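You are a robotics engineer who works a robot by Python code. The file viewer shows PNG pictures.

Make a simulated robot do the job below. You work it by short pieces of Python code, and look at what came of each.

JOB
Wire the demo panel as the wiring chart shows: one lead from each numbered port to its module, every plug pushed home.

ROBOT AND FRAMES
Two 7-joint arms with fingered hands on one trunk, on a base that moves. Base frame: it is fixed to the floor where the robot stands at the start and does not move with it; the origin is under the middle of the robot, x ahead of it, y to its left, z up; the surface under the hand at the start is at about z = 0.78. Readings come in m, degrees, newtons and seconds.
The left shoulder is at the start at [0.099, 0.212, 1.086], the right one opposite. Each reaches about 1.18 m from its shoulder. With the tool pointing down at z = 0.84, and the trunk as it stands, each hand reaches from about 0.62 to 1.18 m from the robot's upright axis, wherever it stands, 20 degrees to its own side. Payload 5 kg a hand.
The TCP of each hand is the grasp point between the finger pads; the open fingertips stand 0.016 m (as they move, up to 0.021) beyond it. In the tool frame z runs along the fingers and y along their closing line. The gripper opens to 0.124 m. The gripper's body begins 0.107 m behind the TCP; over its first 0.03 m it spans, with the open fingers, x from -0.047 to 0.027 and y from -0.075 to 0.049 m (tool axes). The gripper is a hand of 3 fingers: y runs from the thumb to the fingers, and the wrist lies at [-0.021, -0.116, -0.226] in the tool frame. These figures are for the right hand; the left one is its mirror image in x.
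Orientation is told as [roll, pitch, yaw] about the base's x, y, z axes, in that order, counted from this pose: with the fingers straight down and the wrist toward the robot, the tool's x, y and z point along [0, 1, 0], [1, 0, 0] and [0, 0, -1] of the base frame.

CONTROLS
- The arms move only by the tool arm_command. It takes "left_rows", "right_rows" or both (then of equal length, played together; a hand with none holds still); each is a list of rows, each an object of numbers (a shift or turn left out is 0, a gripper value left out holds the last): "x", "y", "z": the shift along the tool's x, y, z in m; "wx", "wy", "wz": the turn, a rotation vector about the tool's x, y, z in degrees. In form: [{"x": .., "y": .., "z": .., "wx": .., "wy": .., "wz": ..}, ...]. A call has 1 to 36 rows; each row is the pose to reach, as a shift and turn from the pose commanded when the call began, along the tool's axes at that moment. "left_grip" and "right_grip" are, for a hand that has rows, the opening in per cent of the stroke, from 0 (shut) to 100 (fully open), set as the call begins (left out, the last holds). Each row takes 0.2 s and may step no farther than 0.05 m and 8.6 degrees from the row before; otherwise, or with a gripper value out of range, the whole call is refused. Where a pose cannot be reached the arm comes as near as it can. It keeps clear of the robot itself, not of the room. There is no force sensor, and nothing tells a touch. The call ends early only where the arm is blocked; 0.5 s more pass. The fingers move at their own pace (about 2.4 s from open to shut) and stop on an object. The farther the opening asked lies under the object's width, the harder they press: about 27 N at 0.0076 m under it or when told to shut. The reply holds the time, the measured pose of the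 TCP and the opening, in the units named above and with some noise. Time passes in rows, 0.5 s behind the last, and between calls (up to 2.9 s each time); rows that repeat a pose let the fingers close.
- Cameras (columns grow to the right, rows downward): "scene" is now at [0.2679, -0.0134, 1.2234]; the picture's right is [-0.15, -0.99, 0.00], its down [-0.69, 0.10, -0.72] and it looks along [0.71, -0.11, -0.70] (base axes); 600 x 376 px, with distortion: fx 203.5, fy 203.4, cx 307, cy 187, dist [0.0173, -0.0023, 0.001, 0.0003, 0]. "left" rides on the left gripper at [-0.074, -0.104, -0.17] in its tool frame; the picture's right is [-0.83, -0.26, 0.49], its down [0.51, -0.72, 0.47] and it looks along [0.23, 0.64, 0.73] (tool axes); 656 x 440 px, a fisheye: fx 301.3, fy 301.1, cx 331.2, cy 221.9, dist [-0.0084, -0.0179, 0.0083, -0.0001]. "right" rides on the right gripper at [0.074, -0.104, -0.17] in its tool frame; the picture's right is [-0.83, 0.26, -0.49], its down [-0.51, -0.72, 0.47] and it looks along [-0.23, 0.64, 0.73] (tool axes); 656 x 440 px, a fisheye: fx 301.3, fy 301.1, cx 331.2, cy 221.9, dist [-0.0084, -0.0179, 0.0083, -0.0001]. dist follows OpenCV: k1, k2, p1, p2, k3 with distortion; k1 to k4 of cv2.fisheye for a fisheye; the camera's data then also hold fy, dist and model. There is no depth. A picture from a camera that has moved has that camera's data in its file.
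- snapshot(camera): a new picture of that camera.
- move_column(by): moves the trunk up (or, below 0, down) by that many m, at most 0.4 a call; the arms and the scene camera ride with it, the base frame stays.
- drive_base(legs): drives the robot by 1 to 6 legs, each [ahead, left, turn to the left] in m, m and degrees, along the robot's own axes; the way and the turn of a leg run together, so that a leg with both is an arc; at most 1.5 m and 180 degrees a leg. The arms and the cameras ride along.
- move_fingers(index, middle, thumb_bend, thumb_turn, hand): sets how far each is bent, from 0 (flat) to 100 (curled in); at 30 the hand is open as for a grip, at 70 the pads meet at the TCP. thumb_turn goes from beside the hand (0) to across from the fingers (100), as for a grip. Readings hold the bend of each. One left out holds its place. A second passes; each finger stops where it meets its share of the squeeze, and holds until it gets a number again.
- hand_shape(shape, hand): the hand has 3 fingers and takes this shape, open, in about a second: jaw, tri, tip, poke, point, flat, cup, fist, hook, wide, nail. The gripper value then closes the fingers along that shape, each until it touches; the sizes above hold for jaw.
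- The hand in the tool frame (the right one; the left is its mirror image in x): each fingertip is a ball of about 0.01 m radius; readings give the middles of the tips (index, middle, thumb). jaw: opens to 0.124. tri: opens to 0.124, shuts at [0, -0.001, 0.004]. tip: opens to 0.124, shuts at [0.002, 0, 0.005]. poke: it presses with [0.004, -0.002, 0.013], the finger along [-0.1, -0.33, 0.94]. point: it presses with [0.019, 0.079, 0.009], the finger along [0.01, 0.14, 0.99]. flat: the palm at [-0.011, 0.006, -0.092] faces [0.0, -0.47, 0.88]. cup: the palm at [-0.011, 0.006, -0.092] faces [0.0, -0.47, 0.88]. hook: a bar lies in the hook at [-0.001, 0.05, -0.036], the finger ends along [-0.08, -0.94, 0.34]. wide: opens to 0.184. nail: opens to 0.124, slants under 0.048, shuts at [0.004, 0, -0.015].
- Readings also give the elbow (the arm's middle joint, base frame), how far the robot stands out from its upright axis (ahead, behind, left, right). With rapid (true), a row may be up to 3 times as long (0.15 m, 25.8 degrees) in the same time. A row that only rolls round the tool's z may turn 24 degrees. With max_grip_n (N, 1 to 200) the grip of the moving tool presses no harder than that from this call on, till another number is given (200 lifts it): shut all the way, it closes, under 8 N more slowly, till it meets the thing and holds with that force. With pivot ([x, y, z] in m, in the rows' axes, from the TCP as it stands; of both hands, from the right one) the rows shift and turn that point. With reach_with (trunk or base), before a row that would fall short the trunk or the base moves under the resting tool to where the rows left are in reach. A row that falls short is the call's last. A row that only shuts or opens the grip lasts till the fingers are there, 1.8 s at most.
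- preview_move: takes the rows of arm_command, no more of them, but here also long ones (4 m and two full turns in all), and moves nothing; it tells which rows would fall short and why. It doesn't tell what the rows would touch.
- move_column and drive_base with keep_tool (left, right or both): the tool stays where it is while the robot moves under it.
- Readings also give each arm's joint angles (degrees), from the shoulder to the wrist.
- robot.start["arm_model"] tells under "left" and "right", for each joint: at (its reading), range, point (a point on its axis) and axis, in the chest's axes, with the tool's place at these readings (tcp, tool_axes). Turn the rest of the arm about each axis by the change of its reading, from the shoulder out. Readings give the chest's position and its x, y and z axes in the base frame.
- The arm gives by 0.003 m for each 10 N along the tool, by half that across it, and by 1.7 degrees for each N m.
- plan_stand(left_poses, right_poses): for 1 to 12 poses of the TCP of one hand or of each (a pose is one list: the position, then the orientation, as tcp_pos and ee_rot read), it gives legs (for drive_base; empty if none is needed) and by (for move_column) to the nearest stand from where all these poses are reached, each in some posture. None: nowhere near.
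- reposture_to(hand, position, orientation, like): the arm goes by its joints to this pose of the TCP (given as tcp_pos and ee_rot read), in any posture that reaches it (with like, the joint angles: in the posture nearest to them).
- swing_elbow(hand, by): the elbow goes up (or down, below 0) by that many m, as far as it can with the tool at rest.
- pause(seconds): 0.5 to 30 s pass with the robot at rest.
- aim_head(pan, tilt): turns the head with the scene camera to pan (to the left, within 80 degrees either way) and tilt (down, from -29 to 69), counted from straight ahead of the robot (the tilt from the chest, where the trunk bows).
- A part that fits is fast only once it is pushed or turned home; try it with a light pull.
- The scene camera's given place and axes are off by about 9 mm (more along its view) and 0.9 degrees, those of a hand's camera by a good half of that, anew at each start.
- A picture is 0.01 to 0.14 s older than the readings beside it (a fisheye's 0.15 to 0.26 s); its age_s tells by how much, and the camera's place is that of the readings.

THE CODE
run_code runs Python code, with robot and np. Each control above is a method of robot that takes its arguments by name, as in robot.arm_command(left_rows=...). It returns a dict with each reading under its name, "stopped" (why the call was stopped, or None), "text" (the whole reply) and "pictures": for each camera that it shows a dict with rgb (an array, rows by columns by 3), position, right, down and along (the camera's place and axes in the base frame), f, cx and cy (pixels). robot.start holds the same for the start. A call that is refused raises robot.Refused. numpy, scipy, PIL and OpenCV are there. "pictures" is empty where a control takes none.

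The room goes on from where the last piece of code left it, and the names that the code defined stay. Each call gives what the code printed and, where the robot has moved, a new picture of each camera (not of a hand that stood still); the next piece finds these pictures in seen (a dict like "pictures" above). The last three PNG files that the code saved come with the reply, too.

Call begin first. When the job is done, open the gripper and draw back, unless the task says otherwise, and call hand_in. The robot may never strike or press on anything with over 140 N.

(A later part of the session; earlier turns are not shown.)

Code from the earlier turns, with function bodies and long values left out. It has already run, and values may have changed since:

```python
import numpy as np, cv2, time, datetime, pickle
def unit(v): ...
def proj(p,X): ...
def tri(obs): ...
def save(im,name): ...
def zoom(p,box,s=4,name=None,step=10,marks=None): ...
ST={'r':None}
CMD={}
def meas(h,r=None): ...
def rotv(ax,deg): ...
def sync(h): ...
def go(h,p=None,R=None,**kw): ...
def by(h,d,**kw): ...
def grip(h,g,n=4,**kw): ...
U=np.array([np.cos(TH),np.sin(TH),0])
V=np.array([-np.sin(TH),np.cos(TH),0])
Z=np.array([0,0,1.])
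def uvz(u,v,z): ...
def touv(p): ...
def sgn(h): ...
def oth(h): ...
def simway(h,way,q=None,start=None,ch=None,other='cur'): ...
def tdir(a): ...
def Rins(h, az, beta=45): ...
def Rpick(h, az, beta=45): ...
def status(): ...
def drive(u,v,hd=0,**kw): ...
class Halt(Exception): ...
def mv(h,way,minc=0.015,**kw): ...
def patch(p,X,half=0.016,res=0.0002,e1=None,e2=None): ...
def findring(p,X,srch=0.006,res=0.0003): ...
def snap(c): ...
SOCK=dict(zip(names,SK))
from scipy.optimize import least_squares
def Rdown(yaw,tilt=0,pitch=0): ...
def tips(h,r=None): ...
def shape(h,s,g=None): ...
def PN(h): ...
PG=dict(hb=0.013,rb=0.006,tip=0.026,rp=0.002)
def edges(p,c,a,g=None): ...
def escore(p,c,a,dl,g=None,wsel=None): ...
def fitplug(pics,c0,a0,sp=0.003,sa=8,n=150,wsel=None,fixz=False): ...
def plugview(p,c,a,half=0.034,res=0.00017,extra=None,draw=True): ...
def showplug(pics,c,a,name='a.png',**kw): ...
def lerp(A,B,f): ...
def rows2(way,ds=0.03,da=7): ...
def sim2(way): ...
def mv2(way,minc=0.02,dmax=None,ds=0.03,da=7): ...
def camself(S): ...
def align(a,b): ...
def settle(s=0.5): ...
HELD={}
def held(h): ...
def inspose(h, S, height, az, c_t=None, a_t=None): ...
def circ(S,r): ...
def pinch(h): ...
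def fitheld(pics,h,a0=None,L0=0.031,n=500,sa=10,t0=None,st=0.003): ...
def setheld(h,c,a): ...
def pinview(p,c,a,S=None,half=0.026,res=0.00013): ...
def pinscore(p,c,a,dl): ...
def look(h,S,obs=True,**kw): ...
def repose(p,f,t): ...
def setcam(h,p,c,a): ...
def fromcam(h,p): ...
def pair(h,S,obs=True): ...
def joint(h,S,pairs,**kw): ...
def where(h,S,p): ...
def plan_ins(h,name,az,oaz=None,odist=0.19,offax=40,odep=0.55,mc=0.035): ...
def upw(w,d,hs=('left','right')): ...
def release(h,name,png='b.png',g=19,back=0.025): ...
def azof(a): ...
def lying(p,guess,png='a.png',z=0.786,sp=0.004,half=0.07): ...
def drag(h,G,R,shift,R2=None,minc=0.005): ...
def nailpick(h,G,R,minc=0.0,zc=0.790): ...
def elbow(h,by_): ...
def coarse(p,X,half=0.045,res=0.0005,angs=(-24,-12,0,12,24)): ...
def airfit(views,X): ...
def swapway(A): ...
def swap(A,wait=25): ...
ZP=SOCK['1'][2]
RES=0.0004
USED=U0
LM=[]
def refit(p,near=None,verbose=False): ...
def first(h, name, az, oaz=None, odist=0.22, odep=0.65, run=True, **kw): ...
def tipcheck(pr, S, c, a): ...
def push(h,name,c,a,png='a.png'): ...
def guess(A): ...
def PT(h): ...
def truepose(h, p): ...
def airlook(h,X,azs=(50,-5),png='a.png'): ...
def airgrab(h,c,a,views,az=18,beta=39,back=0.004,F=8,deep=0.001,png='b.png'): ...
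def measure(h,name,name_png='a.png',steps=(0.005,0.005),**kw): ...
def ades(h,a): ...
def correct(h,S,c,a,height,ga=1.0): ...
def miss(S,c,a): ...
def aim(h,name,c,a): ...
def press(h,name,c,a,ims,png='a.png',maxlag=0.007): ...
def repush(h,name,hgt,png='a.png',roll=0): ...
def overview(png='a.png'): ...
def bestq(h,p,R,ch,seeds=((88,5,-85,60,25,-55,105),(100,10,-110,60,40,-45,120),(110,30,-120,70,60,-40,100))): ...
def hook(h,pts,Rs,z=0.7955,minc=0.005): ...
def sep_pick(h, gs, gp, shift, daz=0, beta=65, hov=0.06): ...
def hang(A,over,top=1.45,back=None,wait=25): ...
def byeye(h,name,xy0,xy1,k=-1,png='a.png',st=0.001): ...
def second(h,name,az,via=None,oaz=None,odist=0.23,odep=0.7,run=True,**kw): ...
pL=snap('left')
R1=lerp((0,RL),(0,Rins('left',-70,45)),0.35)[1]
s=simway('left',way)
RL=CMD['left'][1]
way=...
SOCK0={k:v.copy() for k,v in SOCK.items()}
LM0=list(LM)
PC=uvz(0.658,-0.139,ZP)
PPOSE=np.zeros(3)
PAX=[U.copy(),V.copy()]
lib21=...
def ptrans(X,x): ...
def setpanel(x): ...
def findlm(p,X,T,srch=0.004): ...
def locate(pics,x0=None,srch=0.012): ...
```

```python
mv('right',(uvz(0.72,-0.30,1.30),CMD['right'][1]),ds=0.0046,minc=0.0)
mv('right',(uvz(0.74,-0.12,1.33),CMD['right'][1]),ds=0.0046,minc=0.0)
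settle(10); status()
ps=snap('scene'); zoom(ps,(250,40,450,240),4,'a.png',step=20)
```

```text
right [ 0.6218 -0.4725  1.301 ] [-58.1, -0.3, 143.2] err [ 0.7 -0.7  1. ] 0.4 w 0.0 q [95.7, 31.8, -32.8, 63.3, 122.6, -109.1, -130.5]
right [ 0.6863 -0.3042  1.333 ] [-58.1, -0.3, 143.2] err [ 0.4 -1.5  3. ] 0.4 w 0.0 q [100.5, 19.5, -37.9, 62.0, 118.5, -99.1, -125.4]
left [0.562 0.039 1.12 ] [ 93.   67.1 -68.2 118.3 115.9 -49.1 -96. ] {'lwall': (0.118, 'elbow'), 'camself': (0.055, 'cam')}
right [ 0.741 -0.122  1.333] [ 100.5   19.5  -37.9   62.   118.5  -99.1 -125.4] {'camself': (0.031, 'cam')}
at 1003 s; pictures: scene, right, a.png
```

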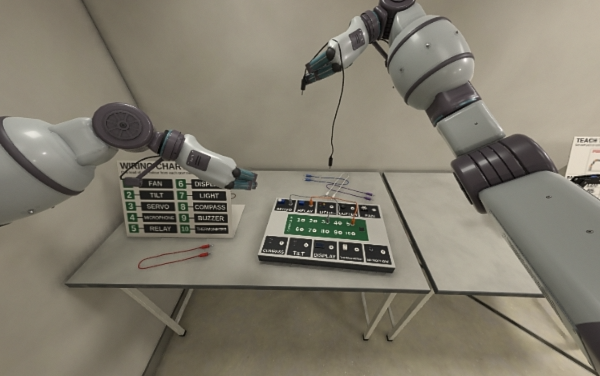

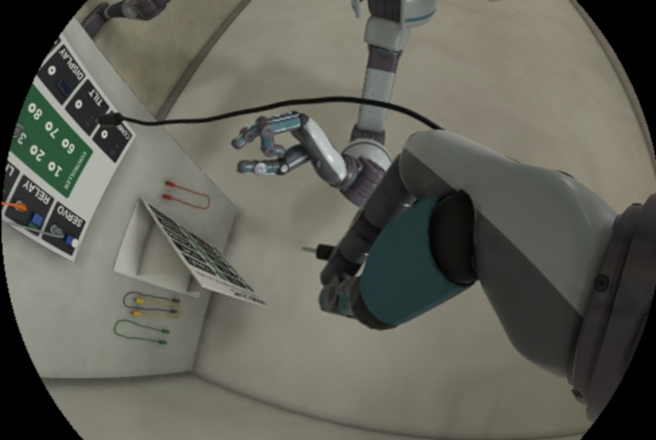

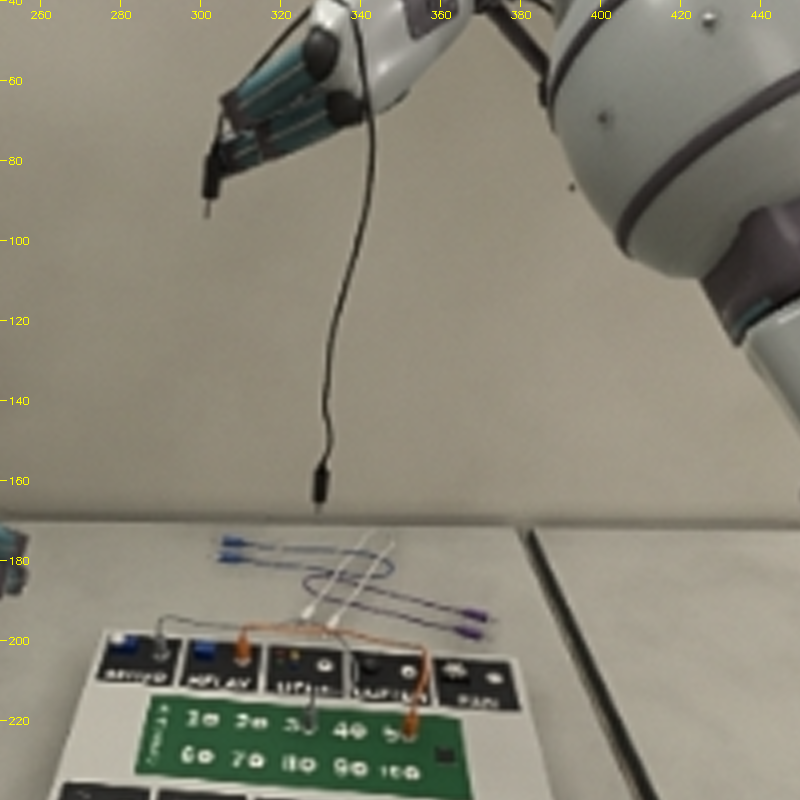

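```python
X,e=tri([(snap('right'),(115,119)),(ps,(330,161))]); print(touv(X),e)
shape('left','tip',35); settle(8)
for az in (-50,5,-20): print(az,simway('left',[(X+0.07*Z-0.06*tdir(az),Rins('left',az,42))]))
c,a,views=airlook('left',X)
```

```text
[ 0.66266787 -0.19034764  1.11126997] [array([-0.2, -0.2]), array([-0.1, -0. ])]
-50 {'clear': 0.039, 'what': 'camself:cam', 'ikerr': np.float64(0.0), 'jm': 28, 'q': array([ 102.,   39.,  -69.,   98.,  121.,  -65., -101.])}
5 {'clear': 0.056, 'what': 'camself:cam', 'ikerr': np.float64(0.0), 'jm': 20, 'q': array([108.,  35., -77., 120.,  55., -61.,  -8.])}
-20 {'clear': 0.055, 'what': 'camself:cam', 'ikerr': np.float64(0.0), 'jm': 25, 'q': array([107.,  42., -76., 114.,  87., -48., -51.])}
hang [ 0.6665 -0.1965  1.1132] [-0.004  0.018 -1.   ] 8.03 coarse [2.5, 2.5] [array([-0.5,  0.2]), array([0.6, 0.1])] moved [ 4. -6.  2.]
at 1019 s; pictures: scene, left, a.png
```

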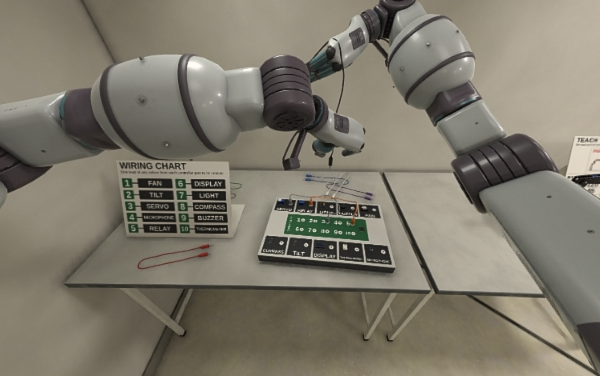

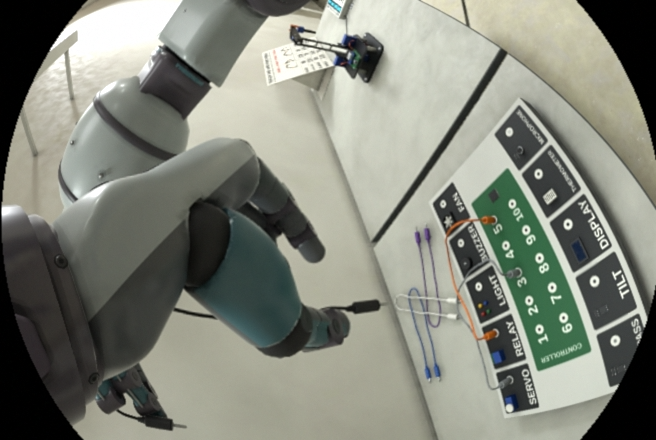

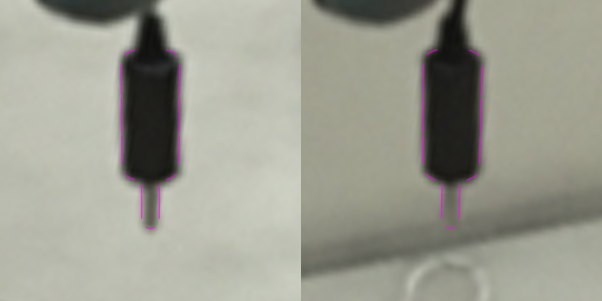

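```python
airgrab('left',c,a,views,F=10)
way=[dict(left=(uvz(0.66,-0.10,1.12),Rins('left',-45,48))),
     dict(left=(uvz(0.68,-0.04,1.17),Rins('left',-60,52)),right=(uvz(0.74,-0.22,1.27),Rins('right',65,55))),
     dict(left=(uvz(0.70,-0.06,1.30),Rins('left',-65,58)),right=(uvz(0.72,-0.22,1.15),Rins('right',60,45))),
     dict(left=(uvz(0.70,-0.11,1.41),Rins('left',-70,62)),right=(uvz(0.70,-0.16,1.04),Rins('right',55,40)))]
print(sim2(way)); mv2(way,minc=0.005,ds=0.015); settle(1)
a1=zoom(snap('scene'),(220,20,420,240),3,step=0); save(a1,'a.png')
```

```text
grab left refit [ 0. -0.  0.] err [-0.2 -0.2  0.3] 0.0089 [[-0.0036, 0.0111, 0.0053], [-0.0003, -0.0163, 0.0024]]
{'clear': 0.03, 'what': 'right camself:cam row 13', 'ikerr': 0.0, 'jm': {'left': 22, 'right': 13}, 'dmax': 0.373, 'ql': [113.0, 29.0, -60.0, 67.0, 142.0, -89.0, -130.0], 'qr': [81.0, 30.0, -46.0, 80.0, 106.0, -87.0, -117.0]}
mv2 [ 0.702 -0.108  1.41 ] [ 113.   29.  -59.   67.  141.  -89. -130.] [ 0.699 -0.16   1.041] [  81.   30.  -46.   80.  105.  -87. -117.]
at 1035 s; pictures: scene, right, left, b.png, a.png
```

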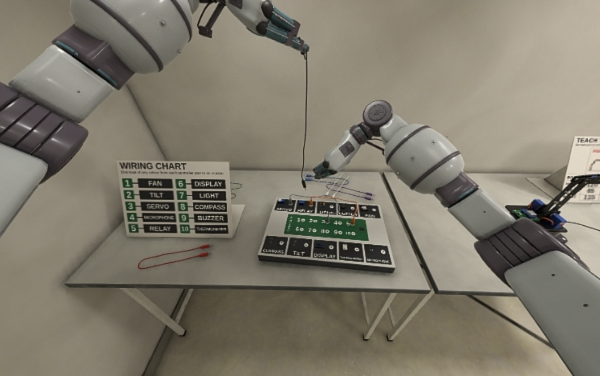

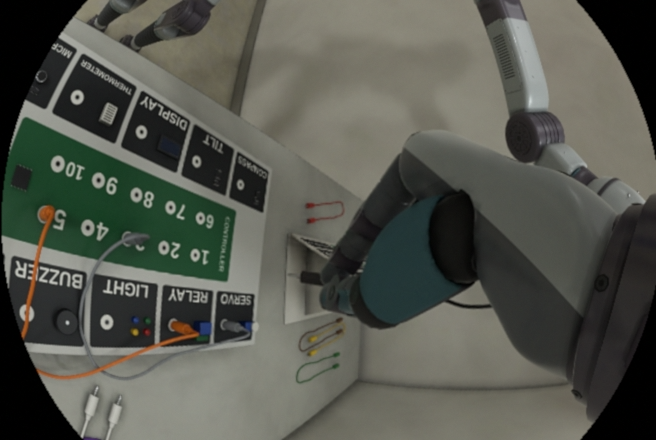

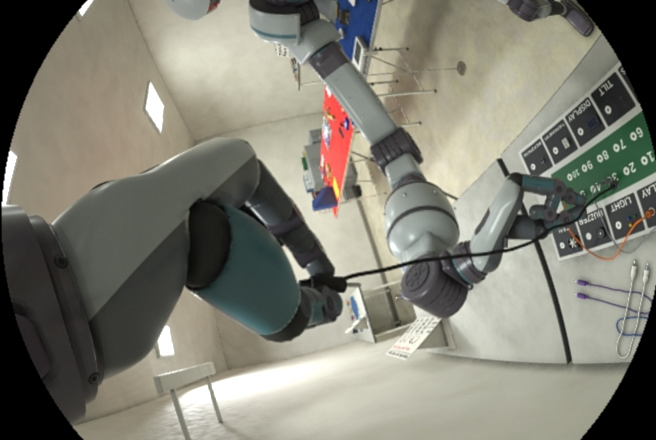

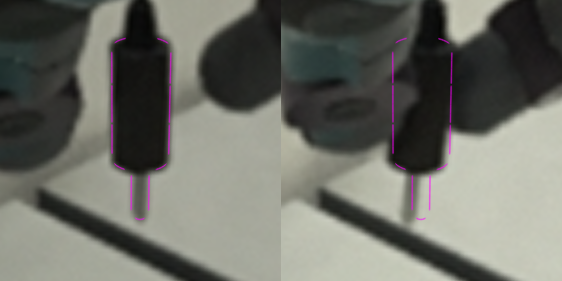

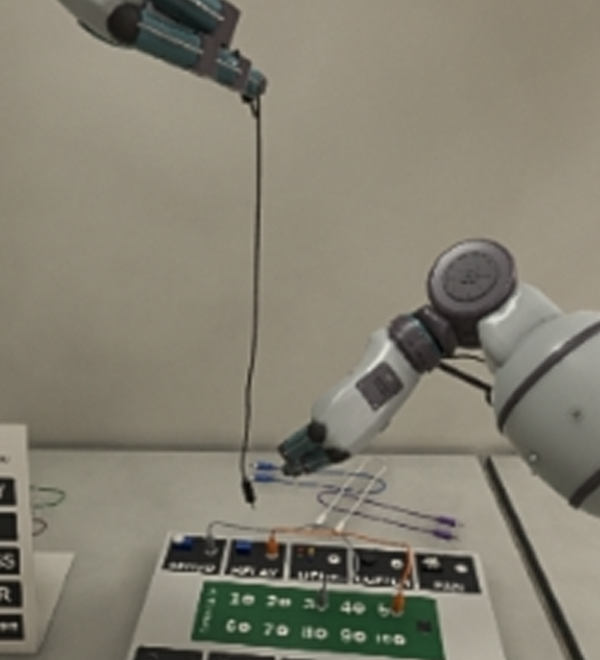

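```python
Rp=Rpick('right',88,58)
mv('right',[(uvz(0.66,-0.32,1.08),Rins('right',30,35)),(uvz(0.66,-0.44,1.05),Rdown(50)),(uvz(0.67,-0.48,0.92),Rp)],quiet=True,minc=0.01)
settle(); locate([snap('right'),snap('left')])
def edgept(du): return ptrans(uvz(0.650+du,-0.3745,ZP),PPOSE)
E=edgept(0.04); print(touv(E))
p=E-0.03*V-Rp@PT('right'); p[2]=0.810
print(simway('right',[(p,Rp)]))
go('right',p+0.04*Z,hold=1); go('right',p,ds=0.01,hold=1)
D=uvz(0.690,-0.3745,ZP)-E; D[2]=0
by('right',0.017*V+0.4*D,ds=0.004,hold=1); settle(); locate([snap('right'),snap('left')],PPOSE*0.6+0,0.014)
```

```text
panel moved [ -4.6  -56.92  -4.42] n 100 rms 1.24
[ 0.6671458  -0.43318742  0.81957201]
{'clear': 0.087, 'what': 'table:palm', 'ikerr': np.float64(0.0), 'jm': 50, 'q': array([ 51.,  58., -43.,  89.,  78., -36.,  25.])}
right [ 0.5279 -0.6207  0.8502] [32.0, 0.1, -16.5] err [-1.1 -0.9  0.2] 0.1 w 0.0 q [53.2, 60.6, -43.1, 92.3, 78.4, -37.8, 27.7]
right [ 0.5276 -0.6204  0.8121] [32.2, 0.0, -16.5] err [-1.4 -0.6  2.1] 0.2 w 0.0 q [51.4, 58.6, -43.5, 89.4, 78.8, -35.4, 24.5]
!! off by 0.0131 1.1
right [ 0.5463 -0.5959  0.8106] [31.1, 0.2, -17.2] err [ -1.7 -13.    0.6] 1.1 w 0.0 q [52.8, 56.1, -44.2, 90.4, 71.4, -37.1, 31.2]
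panel moved [ -2.25 -46.53  -3.29] n 85 rms 1.4
at 1048 s; pictures: scene, right
```

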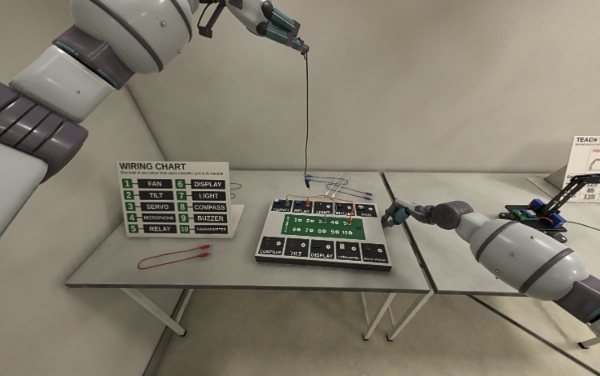

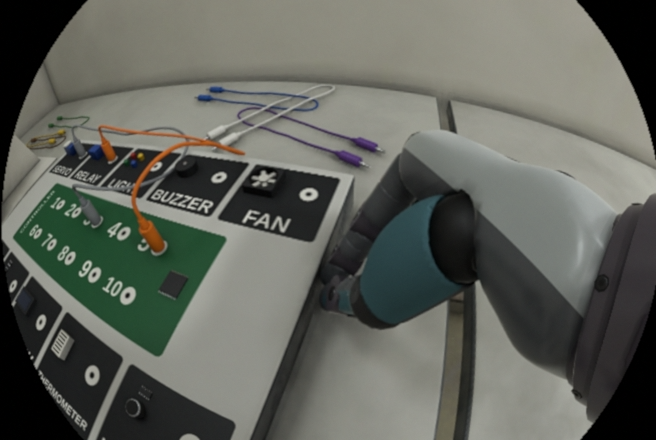

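```python
for k in range(4):
    rem=-PPOSE[1]
    if rem<0.004: break
    du=(uvz(0.690,-0.3745,ZP)-edgept(0.04))@U
    st=min(rem,0.018); tgt=meas('right')[0]+(st+0.012)*V+du*st/rem*U; tgt[2]=0.810
    x0=PPOSE.copy(); go('right',tgt,Rp,ds=0.004,hold=1,quiet=True); settle()
    locate([snap('right'),snap('left')],x0+[0,st*0.8,-x0[2]*st/rem*0.7],0.012); print(touv(meas('right')[0]).round(3),touv(tgt).round(3))
sync('right'); go('right',CMD['right'][0]-0.03*V,Rp,ds=0.008); by('right',0.1*Z,quiet=True); settle()
locate([snap('right'),snap('left')])
```

```text
panel moved [ -0.89 -18.8   -1.27] n 41 rms 0.3
[ 0.686 -0.409  0.811] [ 0.685 -0.409  0.81 ]
panel moved [-1.26  8.96  0.78] n 56 rms 1.12
[ 0.691 -0.38   0.812] [ 0.691 -0.379  0.81 ]
!! off by 0.0137 1.4
right [ 0.5686 -0.5574  0.8106] [33.0, 0.0, -15.6] err [ 3.  13.3 -1. ] 1.4 w 0.0 q [54.7, 52.6, -45.4, 89.6, 70.8, -37.6, 31.7]
panel moved [-2.56  9.17  0.86] n 100 rms 0.71
at 1057 s; pictures: scene, right
```

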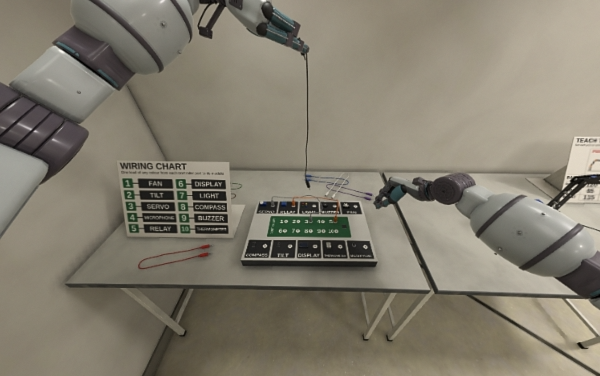

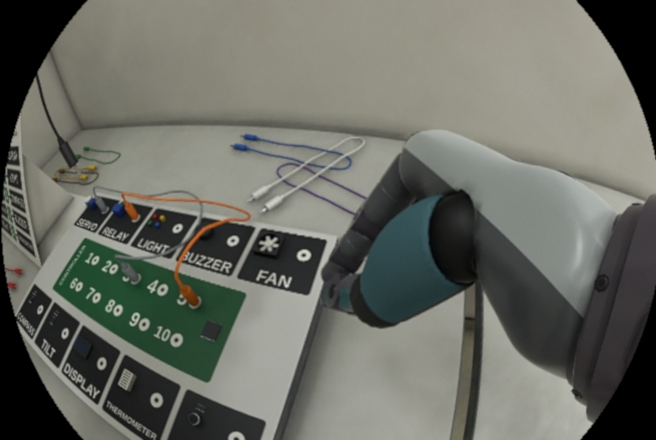

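```python
mv('right',[(uvz(0.66,-0.42,1.05),Rdown(50)),(uvz(0.62,-0.22,1.08),Rins('right',40,48))],quiet=True,minc=0.01,grip=35,max_grip_n=200)
settle(); locate([snap('right')]); status()
c,a,views=airlook('right',guess('right'))
```

```text
panel moved [-2.03  9.22  0.8 ] n 58 rms 0.2
left [ 0.7  -0.11  1.41] [ 112.8   29.   -58.6   66.8  141.2  -89.2 -129.7] {'camself': (0.041, 'cam')}
right [ 0.621 -0.222  1.081] [  70.8   46.9  -40.2  105.7  106.   -68.6 -104.3] {'camself': (0.038, 'cam')}
guess [ 0.684 -0.126  1.017] [ 0.695 -0.14   1.002] 1.9
hang [ 0.7024 -0.1242  0.9943] [-0.13  -0.292 -0.948] 7.15 coarse [2.3, 2.3] [array([-0.1, -0.1]), array([ 0.2, -0. ])] moved [ 8. 15. -8.]
at 1067 s; pictures: scene, right, a.png
```

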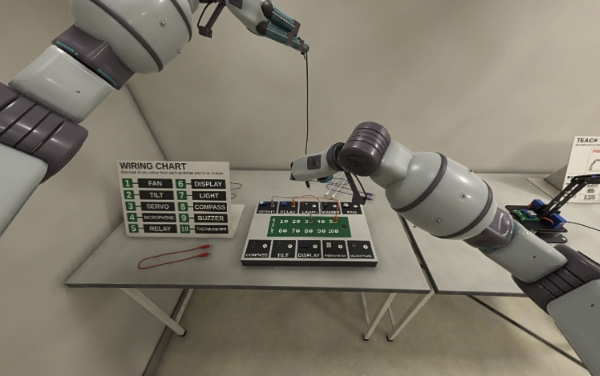

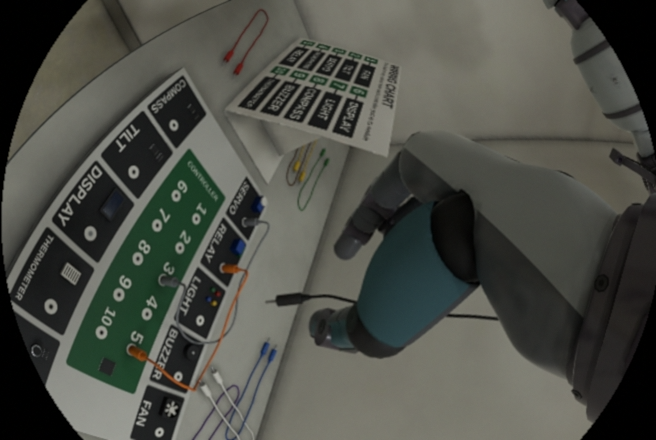

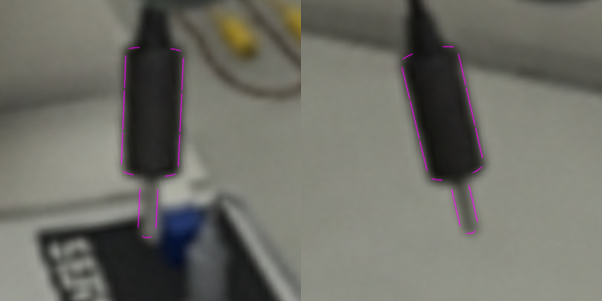

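```python
lib22=r'''
def airgrab(h,c,a,views,az=18,beta=39,back=0.004,F=10,deep=0.0012,png='b.png',force=False):
    az*=sgn(h)
    while True:
        R=Rins(h,az,beta); at=unit(R.T@(-Z)+np.array([0,-0.1,0])); Rg=align(R@at,a)@R
        if np.degrees(np.arccos(-Rg[2,2]))>=35 or beta>56: break
        beta+=2
    fw=unit(Rg[:,2]-(Rg[:,2]@a)*a); tgt=lambda c: c-back*a+deep*fw-Rg@PT(h)
    mv(h,[(tgt(c)-0.045*tdir(az)+0.012*Z,Rg)],grip=25,quiet=True,minc=0.0,max_grip_n=200)
    go(h,tgt(c),ds=0.01,hold=1,quiet=True); settle(); p0=refit(snap(h))
    for k in range(3):
        e=tgt(c)-truepose(h,p0)[0]
        if np.linalg.norm(e)<0.0007 or np.linalg.norm(e)>0.008: break
        by(h,e*0.9,hold=1,quiet=True); settle(); p0=refit(snap(h))
    e=tgt(c)-truepose(h,p0)[0]; t,R=meas(h)
    c2,a2,s=fitplug([p0],c,a,sp=0.002,sa=2,n=120); v=unit(c-p0['position']); dc=c2-c; dc-=v*(dc@v); lat=abs(dc@unit(np.cross(v,a)))
    if lat>0.0017 and not force:
        save(plugview(p0,c,a,0.028,0.0002),png); by(h,-0.05*tdir(az)+0.02*Z,ds=0.01,quiet=True); raise Halt('plug not where expected %s beta %d'%((touv(dc)*1000).round(1),beta))
    grip(h,0,n=5,max_grip_n=F,quiet=True); p1=refit(snap(h))
    at=R.T@a; at[1]=-0.16; at=unit(at); HELD[h]=(PT(h)+back*at,at)
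    print('grab',h,'beta',beta,'seen off',(touv(dc)*1000).round(1),'err',(touv(e)*1000).round(1),ST['r'][h+'_fingertips'][::2])
    save(np.hstack([plugview(p0,c,a,0.028,0.0002),plugview(p1,c,a,0.028,0.0002)]),png)
def inspose(h,S,height,az):
    c_t,a_t=HELD[h]; b=np.radians(np.clip(np.degrees(np.arctan2(sgn(h)*a_t[0],a_t[2])),27,43)); y=np.clip(a_t[1],-0.2,0); r=np.sqrt(1-y*y)
    R=Rins(h,az,40); R=align(R@np.array([sgn(h)*r*np.sin(b),y,r*np.cos(b)]),-Z)@R
    return S+height*Z-R@(c_t+PG['tip']*a_t),R
def first(h,name,az,oaz=None,odist=0.24,odep=0.7,run=True,apart=0.27,**kw):
    o=oth(h); w=plan_ins(h,name,az,oaz=oaz,odist=odist,odep=odep,**kw); top='left' if CMD['left'][0][2]>CMD['right'][0][2] else 'right'; st=sgn(top)
    m=(w['left'][0]+w['right'][0])/2; mu,mv_,_=touv(m); mu=max(mu,0.62)
    way=[{top:(uvz(0.72,-0.14-0.16*st,1.22),Rins(top,40*st,50)),oth(top):(uvz(0.72,-0.14+0.10*st,1.08),Rins(oth(top),-20*st,42))},
         {'left':(uvz(mu+0.05,mv_+0.16,1.08),Rins('left',-25,36)),'right':(uvz(mu+0.05,mv_-0.16,1.06),Rins('right',25,36))},
         {h:(w[h][0]+0.11*Z,w[h][1]),o:(w[o][0]+0.09*Z+0.05*V*sgn(h),w[o][1])},w]
    print(sim2(way))
    if run: mv2(way,dmax=0.42,minc=0.008)
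    return way
'''
open('lib22.py','w').write(lib22); exec(lib22)
airgrab('right',c,a,views,az=8)
way=first('right','MIC',20,run=False)
```

```text
grab right beta 45 seen off [ 0.1 -0.2  0. ] err [ 0.3  0.2 -0.4] [[0.003, 0.0106, 0.0051], [0.0003, -0.0155, 0.0029]]
ins [  48.   64.  -44.  109.  114.  -42. -112.] 0.0 {'table': (0.093, 'cam'), 'panel': (0.058, 'thumbb'), 'camself': (0.07, 'cam')}
view left cost 0.011 dist 0.243 dir [ 0.55 -0.61 -0.57] incam [0.66 0.04 0.75] clear 0.035 [ 38.   7. -34. 115.  20. -41. -42.]
obs tcp [ 0.618 -0.271  0.985]
{'clear': 0.031, 'what': 'right camself:cam row 15', 'ikerr': 0.0002, 'jm': {'left': 22, 'right': 29}, 'dmax': 0.377, 'ql': [60.0, 27.0, -62.0, 115.0, -3.0, -36.0, 10.0], 'qr': [44.0, 61.0, -38.0, 109.0, 111.0, -45.0, -110.0]}
at 1074 s; pictures: scene, right, b.png
```

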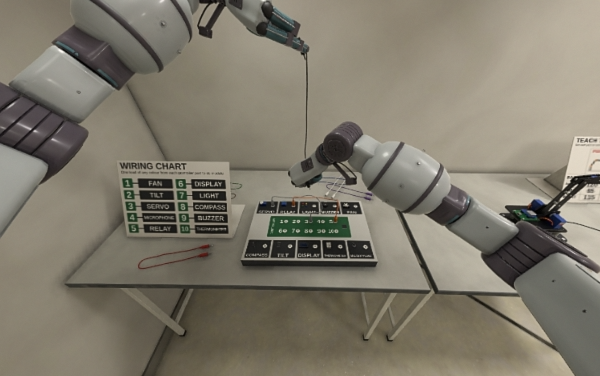

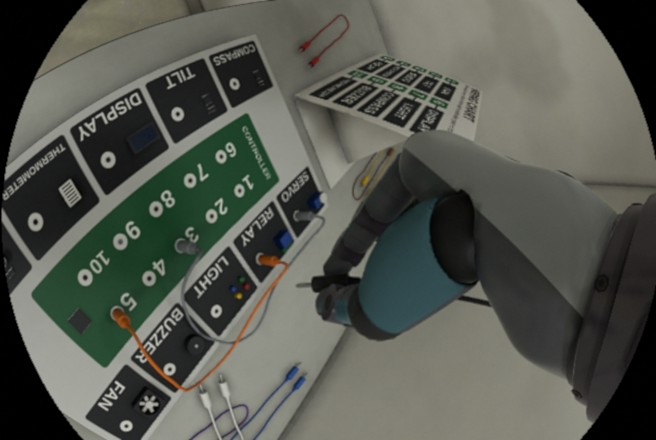

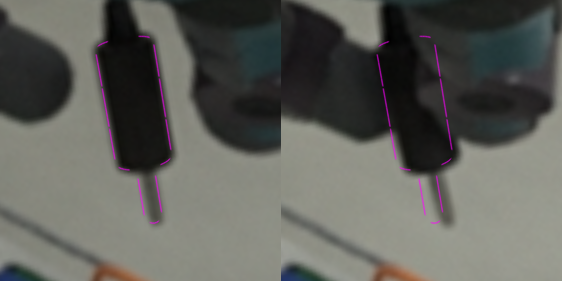

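```python
def cordview(png='c.png'):
    ps=snap('scene'); m=proj(ps,(pinch('left')+pinch('right'))/2); x0=int(np.clip(m[0]-90,0,420)); y0=int(np.clip(m[1]-65,0,256))
    zoom(ps,(x0,y0,x0+180,y0+120),4,png,step=0)
mv2(way,dmax=0.42,minc=0.008)
c,a=measure('right','MIC'); cordview()
```

```text
mv2 [ 0.617 -0.27   0.988] [ 59.  26. -60. 115.  -2. -36.   7.] [ 0.555 -0.334  0.885] [  44.   61.  -37.  109.  111.  -45. -110.]
pin [-1.3 -0.3 19.7] axis [-0.028  0.002 -1.   ] s 4.5 [-0.1  0.1  0.5 -0.   0.6] a_tool [ 0.69 -0.15  0.71]
[[0.003, 0.0106, 0.0051], [0.0003, -0.0159, 0.0022]] 0.0067
at 1083 s; pictures: scene, right, left, a.png, c.png
```

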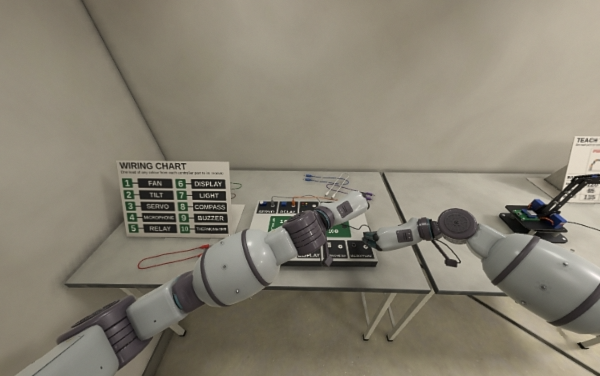

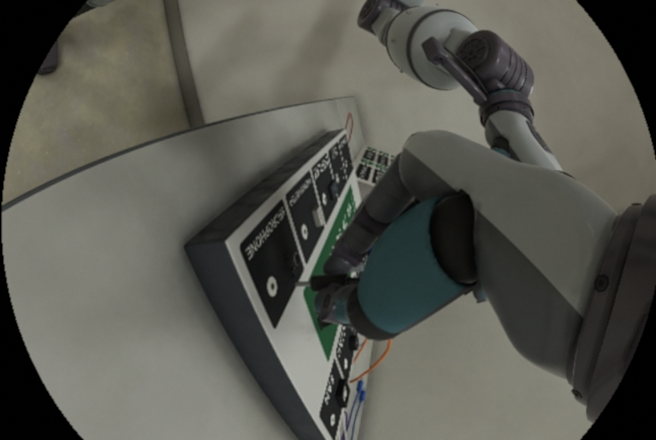

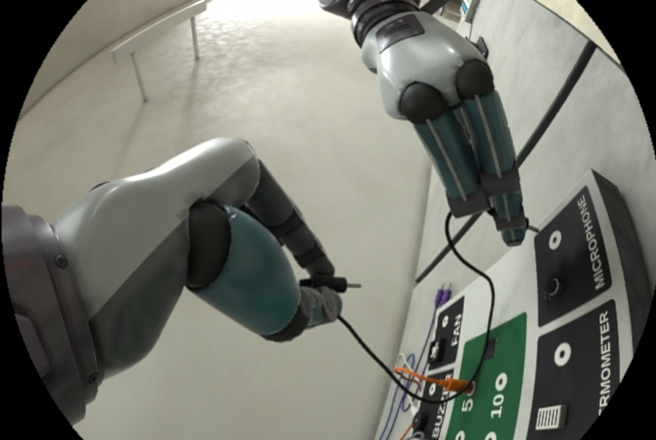

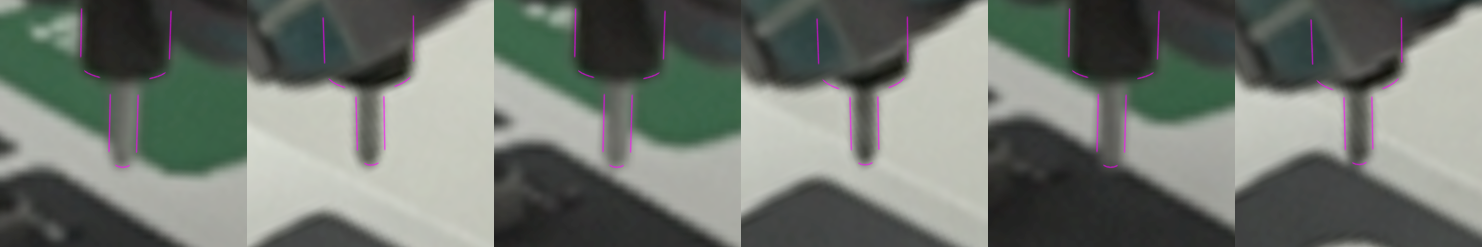

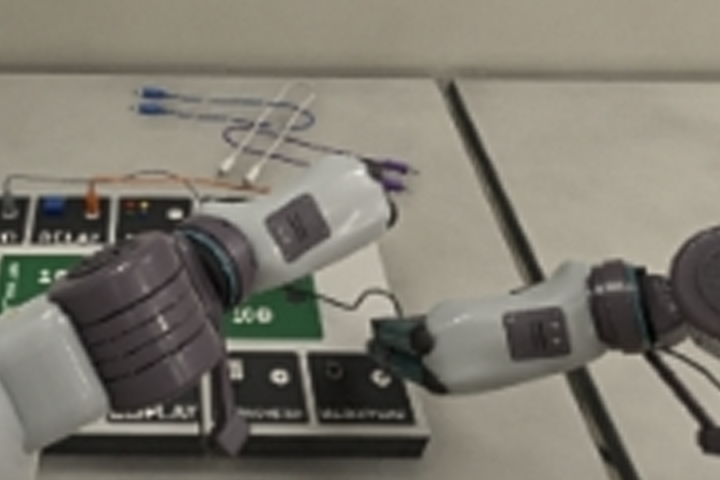

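```python
push('right','MIC',c,a)
```

```text
tip [-0.4 -0.6  0.4] seen [(-0.1, 0.24), (-0.4, 0.57)] fix [0.2 0.1] axis [-0.02 -0.01 -1.  ]
[([-0.9, -0.5, -3.8], 0.7, 0.0003), ([-0.5, -0.2, -8.0], 1.6, 0.0003), ([-0.1, 0.2, -10.8], 3.8, -0.001), ([-0.2, -0.0, -14.8], 3.7, -0.0002), ([-0.6, -0.5, -15.4], 6.2, -0.0012), ([-0.0, -0.5, -15.5], 8.1, -0.0012)] 0.0053
at 1096 s; pictures: scene, right, a.png
```

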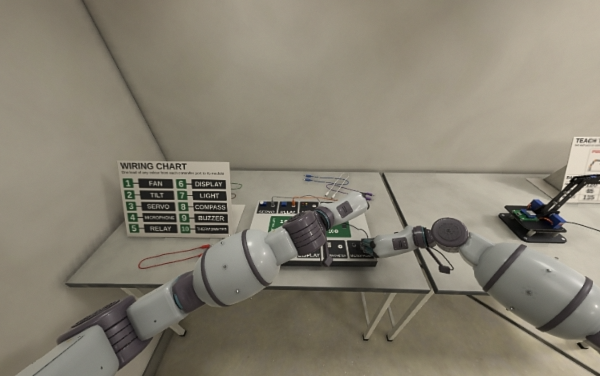

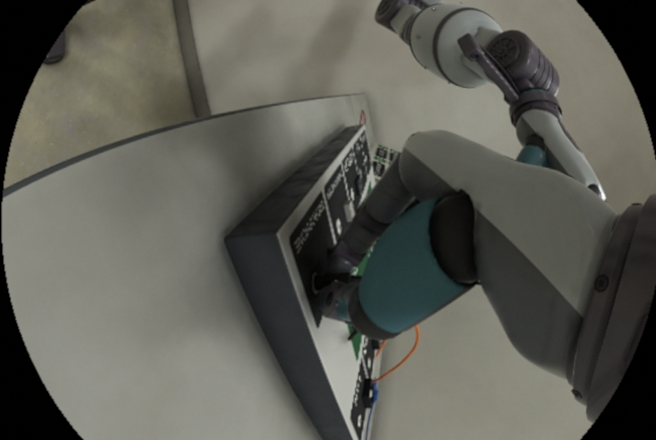

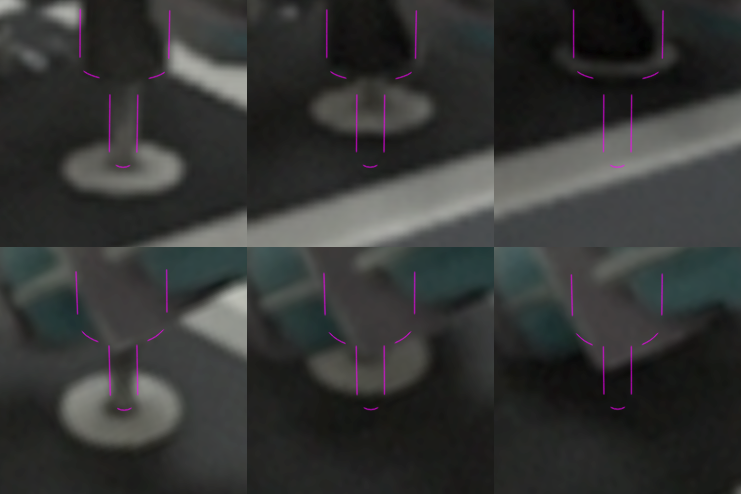

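```python
release('right','MIC')
def second(h,name,az,via=None,oaz=None,odist=0.24,odep=0.7,run=True,**kw):
    o=oth(h); w=plan_ins(h,name,az,oaz=oaz,odist=odist,odep=odep,**kw)
    p=CMD[o][0]+uvz(-0.02,-0.06*sgn(o),0); p[2]=1.08
    way=[{o:(p,CMD[o][1])}]
    if via is not None: way.append({h:(uvz(*via),lerp(CMD[h],w[h],0.5)[1])})
    t=w[o][0].copy(); t[2]=max(1.08,t[2]+0.05)
    way+=[upw(w,0.07*Z,[h]),upw(w,0*Z,[h]),{o:(t,w[o][1])},w]
    print(sim2(way))
    if run: mv2(way,minc=0.01,ds=0.025)
    return way
second('left','4',0,oaz=70,odep=0.75)
c,a=measure('left','4')
```

```text
seat MIC [-0.1 -0.3 13. ] [-0.013 -0.    -1.   ] 5.0
ins [ 88.  36. -90. 101.  41. -24. -14.] 0.0 {'table': (0.102, 'cam'), 'panel': (0.052, 'cam'), 'camself': (0.091, 'cam')}
view right cost 0.004 dist 0.242 dir [ 0.29  0.73 -0.61] incam [-0.65 -0.05  0.76] clear 0.035 [ 60.  38. -36.  87.  93. -36. -72.]
obs tcp [ 0.786 -0.259  0.95 ]
{'clear': 0.055, 'what': 'right camself:cam row 16', 'ikerr': 0.0001, 'jm': {'left': 29, 'right': 24}, 'dmax': 0.343, 'ql': [87.0, 36.0, -88.0, 101.0, 42.0, -25.0, -16.0], 'qr': [63.0, 41.0, -42.0, 87.0, 97.0, -32.0, -72.0]}
mv2 [ 0.675 -0.188  0.889] [ 87.  36. -88. 101.  43. -25. -16.] [ 0.785 -0.257  0.948] [ 63.  41. -43.  87.  98. -32. -73.]
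pin [-2.9 -1.7 22.8] axis [-0.071 -0.105 -0.992] s 2.3 [-0.4  0.9 -0.5  0.4 -0. ] a_tool [-0.68 -0.07  0.73]
[[-0.0026, 0.01, 0.0049], [0.0014, -0.0167, 0.0027]] 0.0095
at 1112 s; pictures: scene, right, left, b.png, a.png
```

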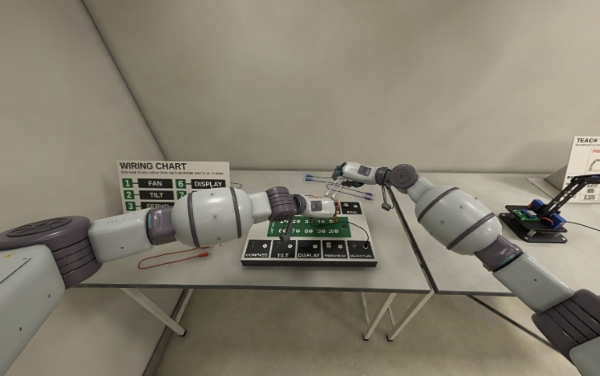

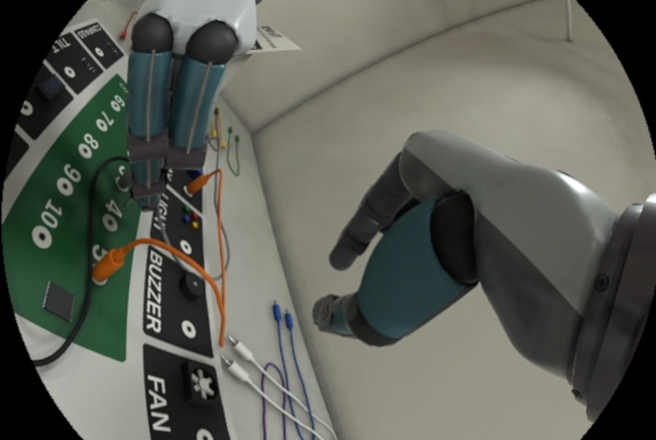

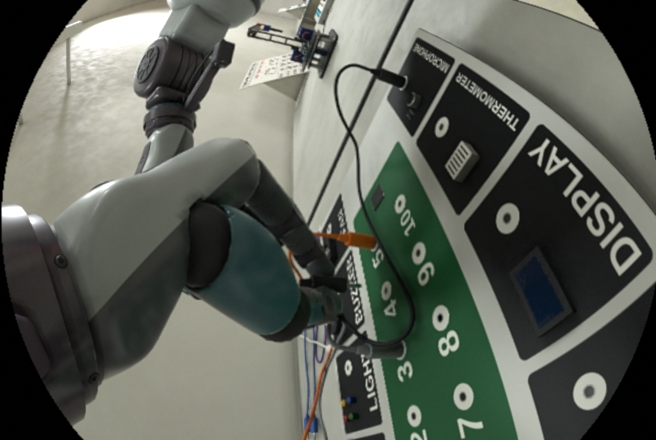

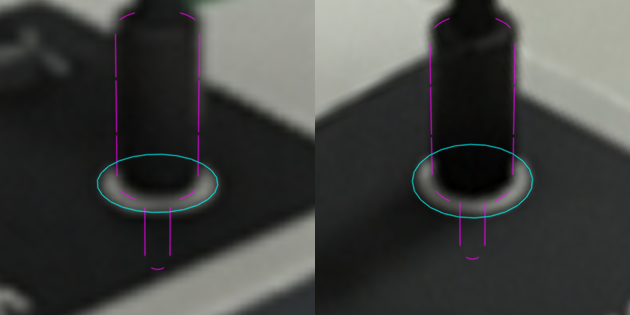

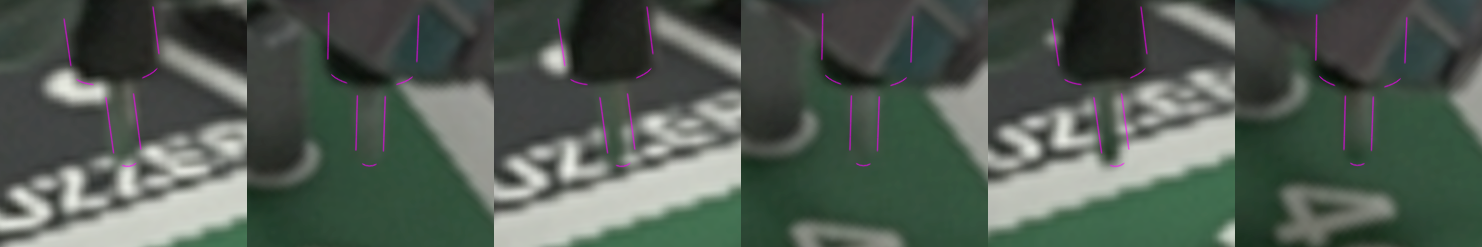

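```python
push('left','4',c,a)
```

```text
tip [-0.3 -0.1  0.6] seen [(0.6, 0.54), (2.0, 0.1)] fix [0.4 0.7] axis [-0. -0. -1.]
[([0.0, -0.1, -4.2], 0.2, 0.0007), ([0.8, 0.2, -8.2], 1.1, 0.0007), ([0.5, 0.1, -10.0], 4.3, 0.0031), ([0.3, -0.2, -11.2], 7.2, 0.0051), ([0.1, -0.3, -12.5], 8.8, 0.005), ([-0.0, -0.3, -13.8], 9.5, 0.0065)] 0.0067
at 1124 s; pictures: scene, left, a.png
```

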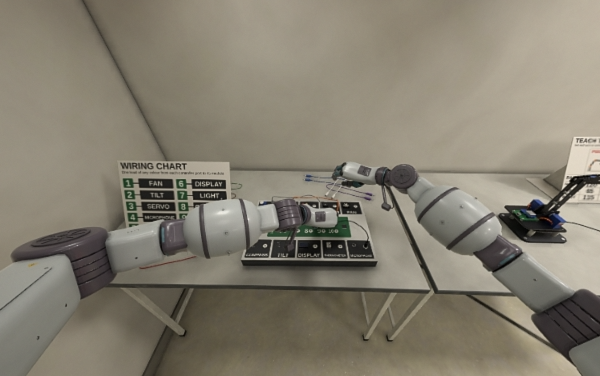

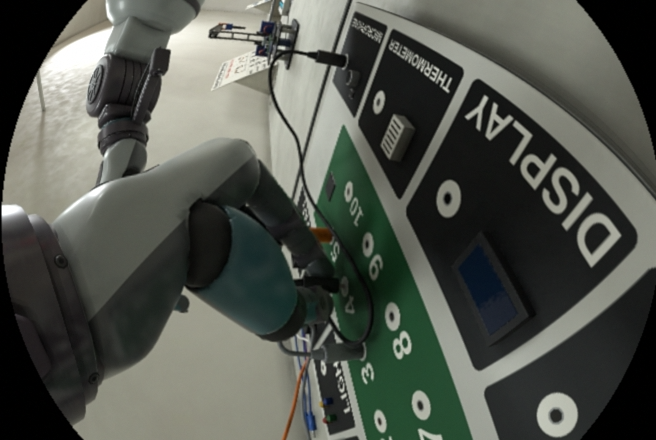

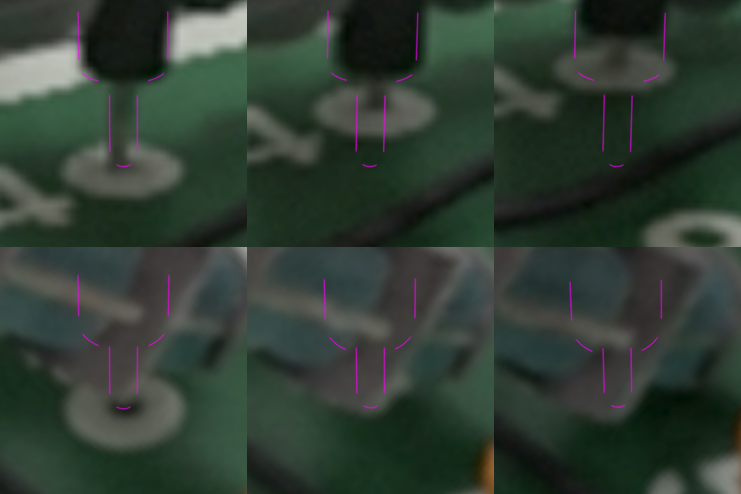

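```python
by('left',[0,0,0.008],hold=1,quiet=True)
repush('left','4',0.0215)
```

```text
regrip [-0.5 -0.5 -0.1] [[-0.0045, 0.0123, 0.0049], [0.0001, -0.0136, 0.0033]] [[-1.2, -15.8, 21.5], [1.2, 10.4, 23.9]]
[([-0.3, -0.3, 20.7], 3.3, 0.0006), ([-0.8, -0.5, 20.0], 5.5, 0.0019), ([-0.4, -0.7, 19.4], 8.0, 0.0019)]
at 1136 s; pictures: scene, a.png
```

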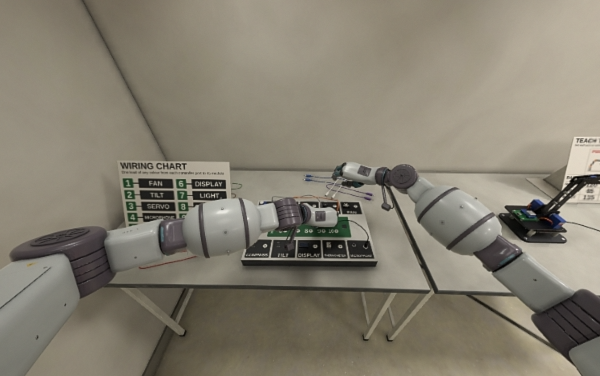

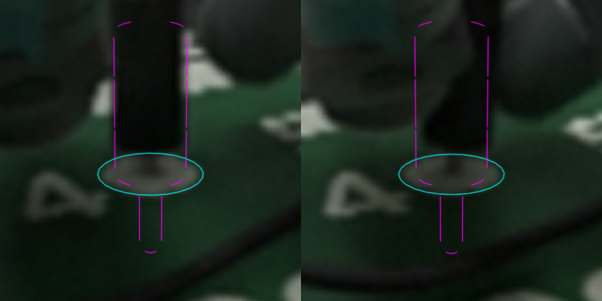

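```python
def repush(h,name,hgt,png='a.png',dlev=-0.002,maxlag=0.009,unload=None):
    # fresh pinch on a standing plug; the hand is rolled so that the thumb tip is dlev above the index tip
    S=SOCK[name]
    by(h,[0,0,max(0,ST['lag']-0.0015) if unload is None else unload],hold=1,quiet=True)
    grip(h,15,n=3,quiet=True,max_grip_n=200)
    R=CMD[h][1]; w=R@np.array([-0.0042*sgn(h),-0.026,-0.002]); ax=unit(np.cross(w,Z)); cur=np.degrees(np.arcsin(w[2]/0.0264)); want=np.degrees(np.arcsin(dlev/0.0264))
    Q=rotv(ax,want-cur); P=CMD[h][0]+R@PT(h); go(h,P-Q@R@PT(h),Q@R,da=3,hold=1,quiet=True); print('rolled',round(want-cur,1))
    for k in range(3):
        settle(); p=refit(snap(h),S); t,R=truepose(h,p); e=S+hgt*Z-(t+R@PT(h))
        if np.linalg.norm(e)<0.0007: break
        by(h,e,hold=1,ds=0.004,quiet=True)
    ims=[plugview(p,S+0.012*Z,-Z,0.024,0.00016,extra=[circ(S,0.0085)])]
    grip(h,0,n=5,quiet=True); print('regrip',(touv(e)*1000).round(1),ST['r'][h+'_fingertips'][::2],(touv(tips(h)[[0,2]]-S)*1000).round(1).tolist())
    z0=truepose(h,refit(snap(h),S))[0][2]; tot=0; log=[]
    for dz in (0.004,0.003,0.003,0.002,0.002,0.002,0.002):
        by(h,[0,0,-dz],ds=0.002,hold=1,quiet=True); tot+=dz; settle(); p=refit(snap(h),S); t,R=truepose(h,p); lag=t[2]-(z0-tot)
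        log.append(((touv(t+R@PT(h)-S)*1000).round(1).tolist(),round(float(lag)*1000,1),ST['r'][h+'_fingertips'][2][0]))
        if lag>maxlag or (lag>0.007 and z0-t[2]>0.005): break
    print(log); ST['lag']=lag
    ims.append(plugview(p,S+0.012*Z,-Z,0.024,0.00016,extra=[circ(S,0.0085)])); save(np.hstack(ims),png)
save(zoom(snap('right'),(60,130,220,300),4,step=0),'b.png')
repush('left','4',0.0215)
```

```text
rolled -9.5
regrip [-0.3 -0.3  0.1] [[-0.004, 0.0109, 0.0048], [0.0009, -0.0143, 0.0032]] [[-0.8, -13.0, 21.5], [1.9, 12.6, 20.0]]
[([0.4, -0.4, 20.0], 3.0, 0.0015), ([0.1, -0.4, 19.3], 5.3, 0.0027), ([0.1, -0.7, 17.8], 6.8, 0.004), ([0.4, -0.5, 16.8], 7.8, 0.0055), ([0.1, -0.4, 16.4], 9.4, 0.0055)]
at 1148 s; pictures: scene, left, b.png, a.png
```

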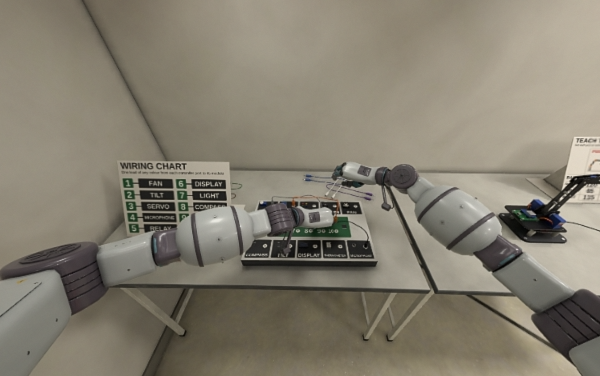

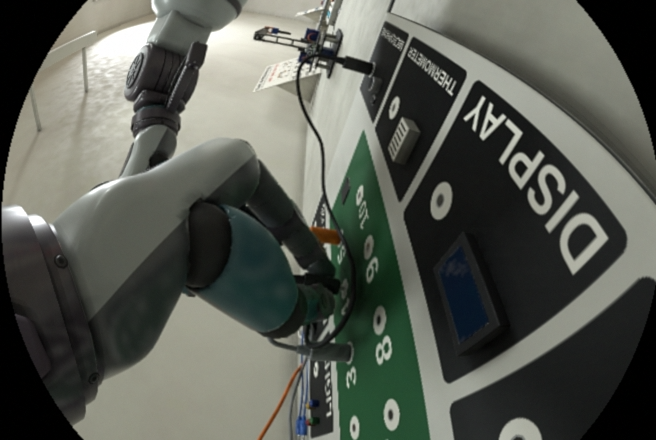

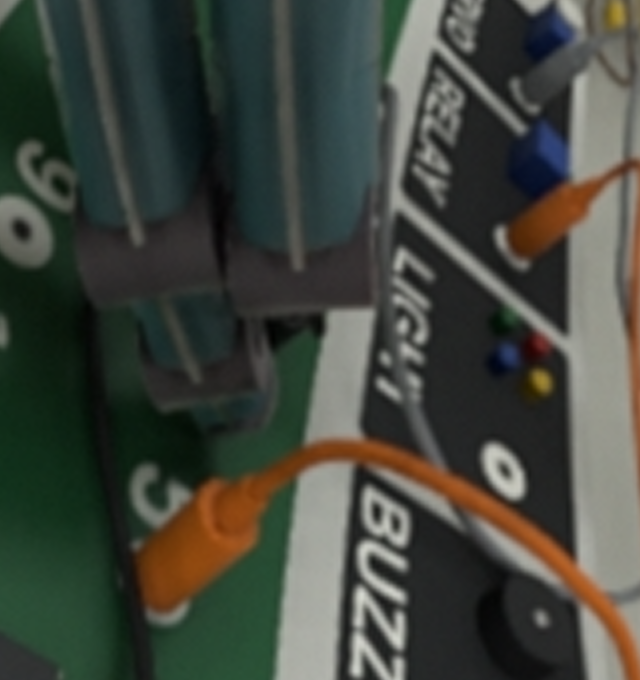

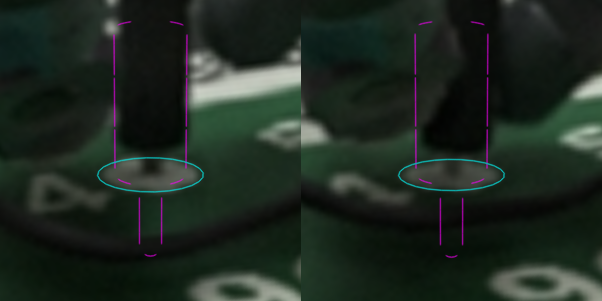

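```python
def wiggle(h,name,amp=0.002,png='a.png'):
    S=SOCK[name]; p0=CMD[h][0].copy(); log=[]
    for d in (V,-V,U,-U,0*U):
        go(h,p0+amp*d,hold=1,quiet=True); p=refit(snap(h),S); t,R=truepose(h,p); log.append(((touv(t+R@PT(h)-S)*1000).round(1).tolist(),ST['r'][h+'_fingertips'][2][0]))
    print(log); save(plugview(p,S+0.012*Z,-Z,0.024,0.00016,extra=[circ(S,0.0085)]),png)
wiggle('left','4',0.003)
```

```text
[([0.0, -0.3, 16.4], 0.0052), ([0.3, -0.6, 15.3], 0.0051), ([1.0, -0.8, 15.3], 0.0051), ([0.6, -0.5, 15.1], 0.0061), ([-0.1, -0.4, 14.6], 0.0051)]
at 1151 s; pictures: scene, a.png
```

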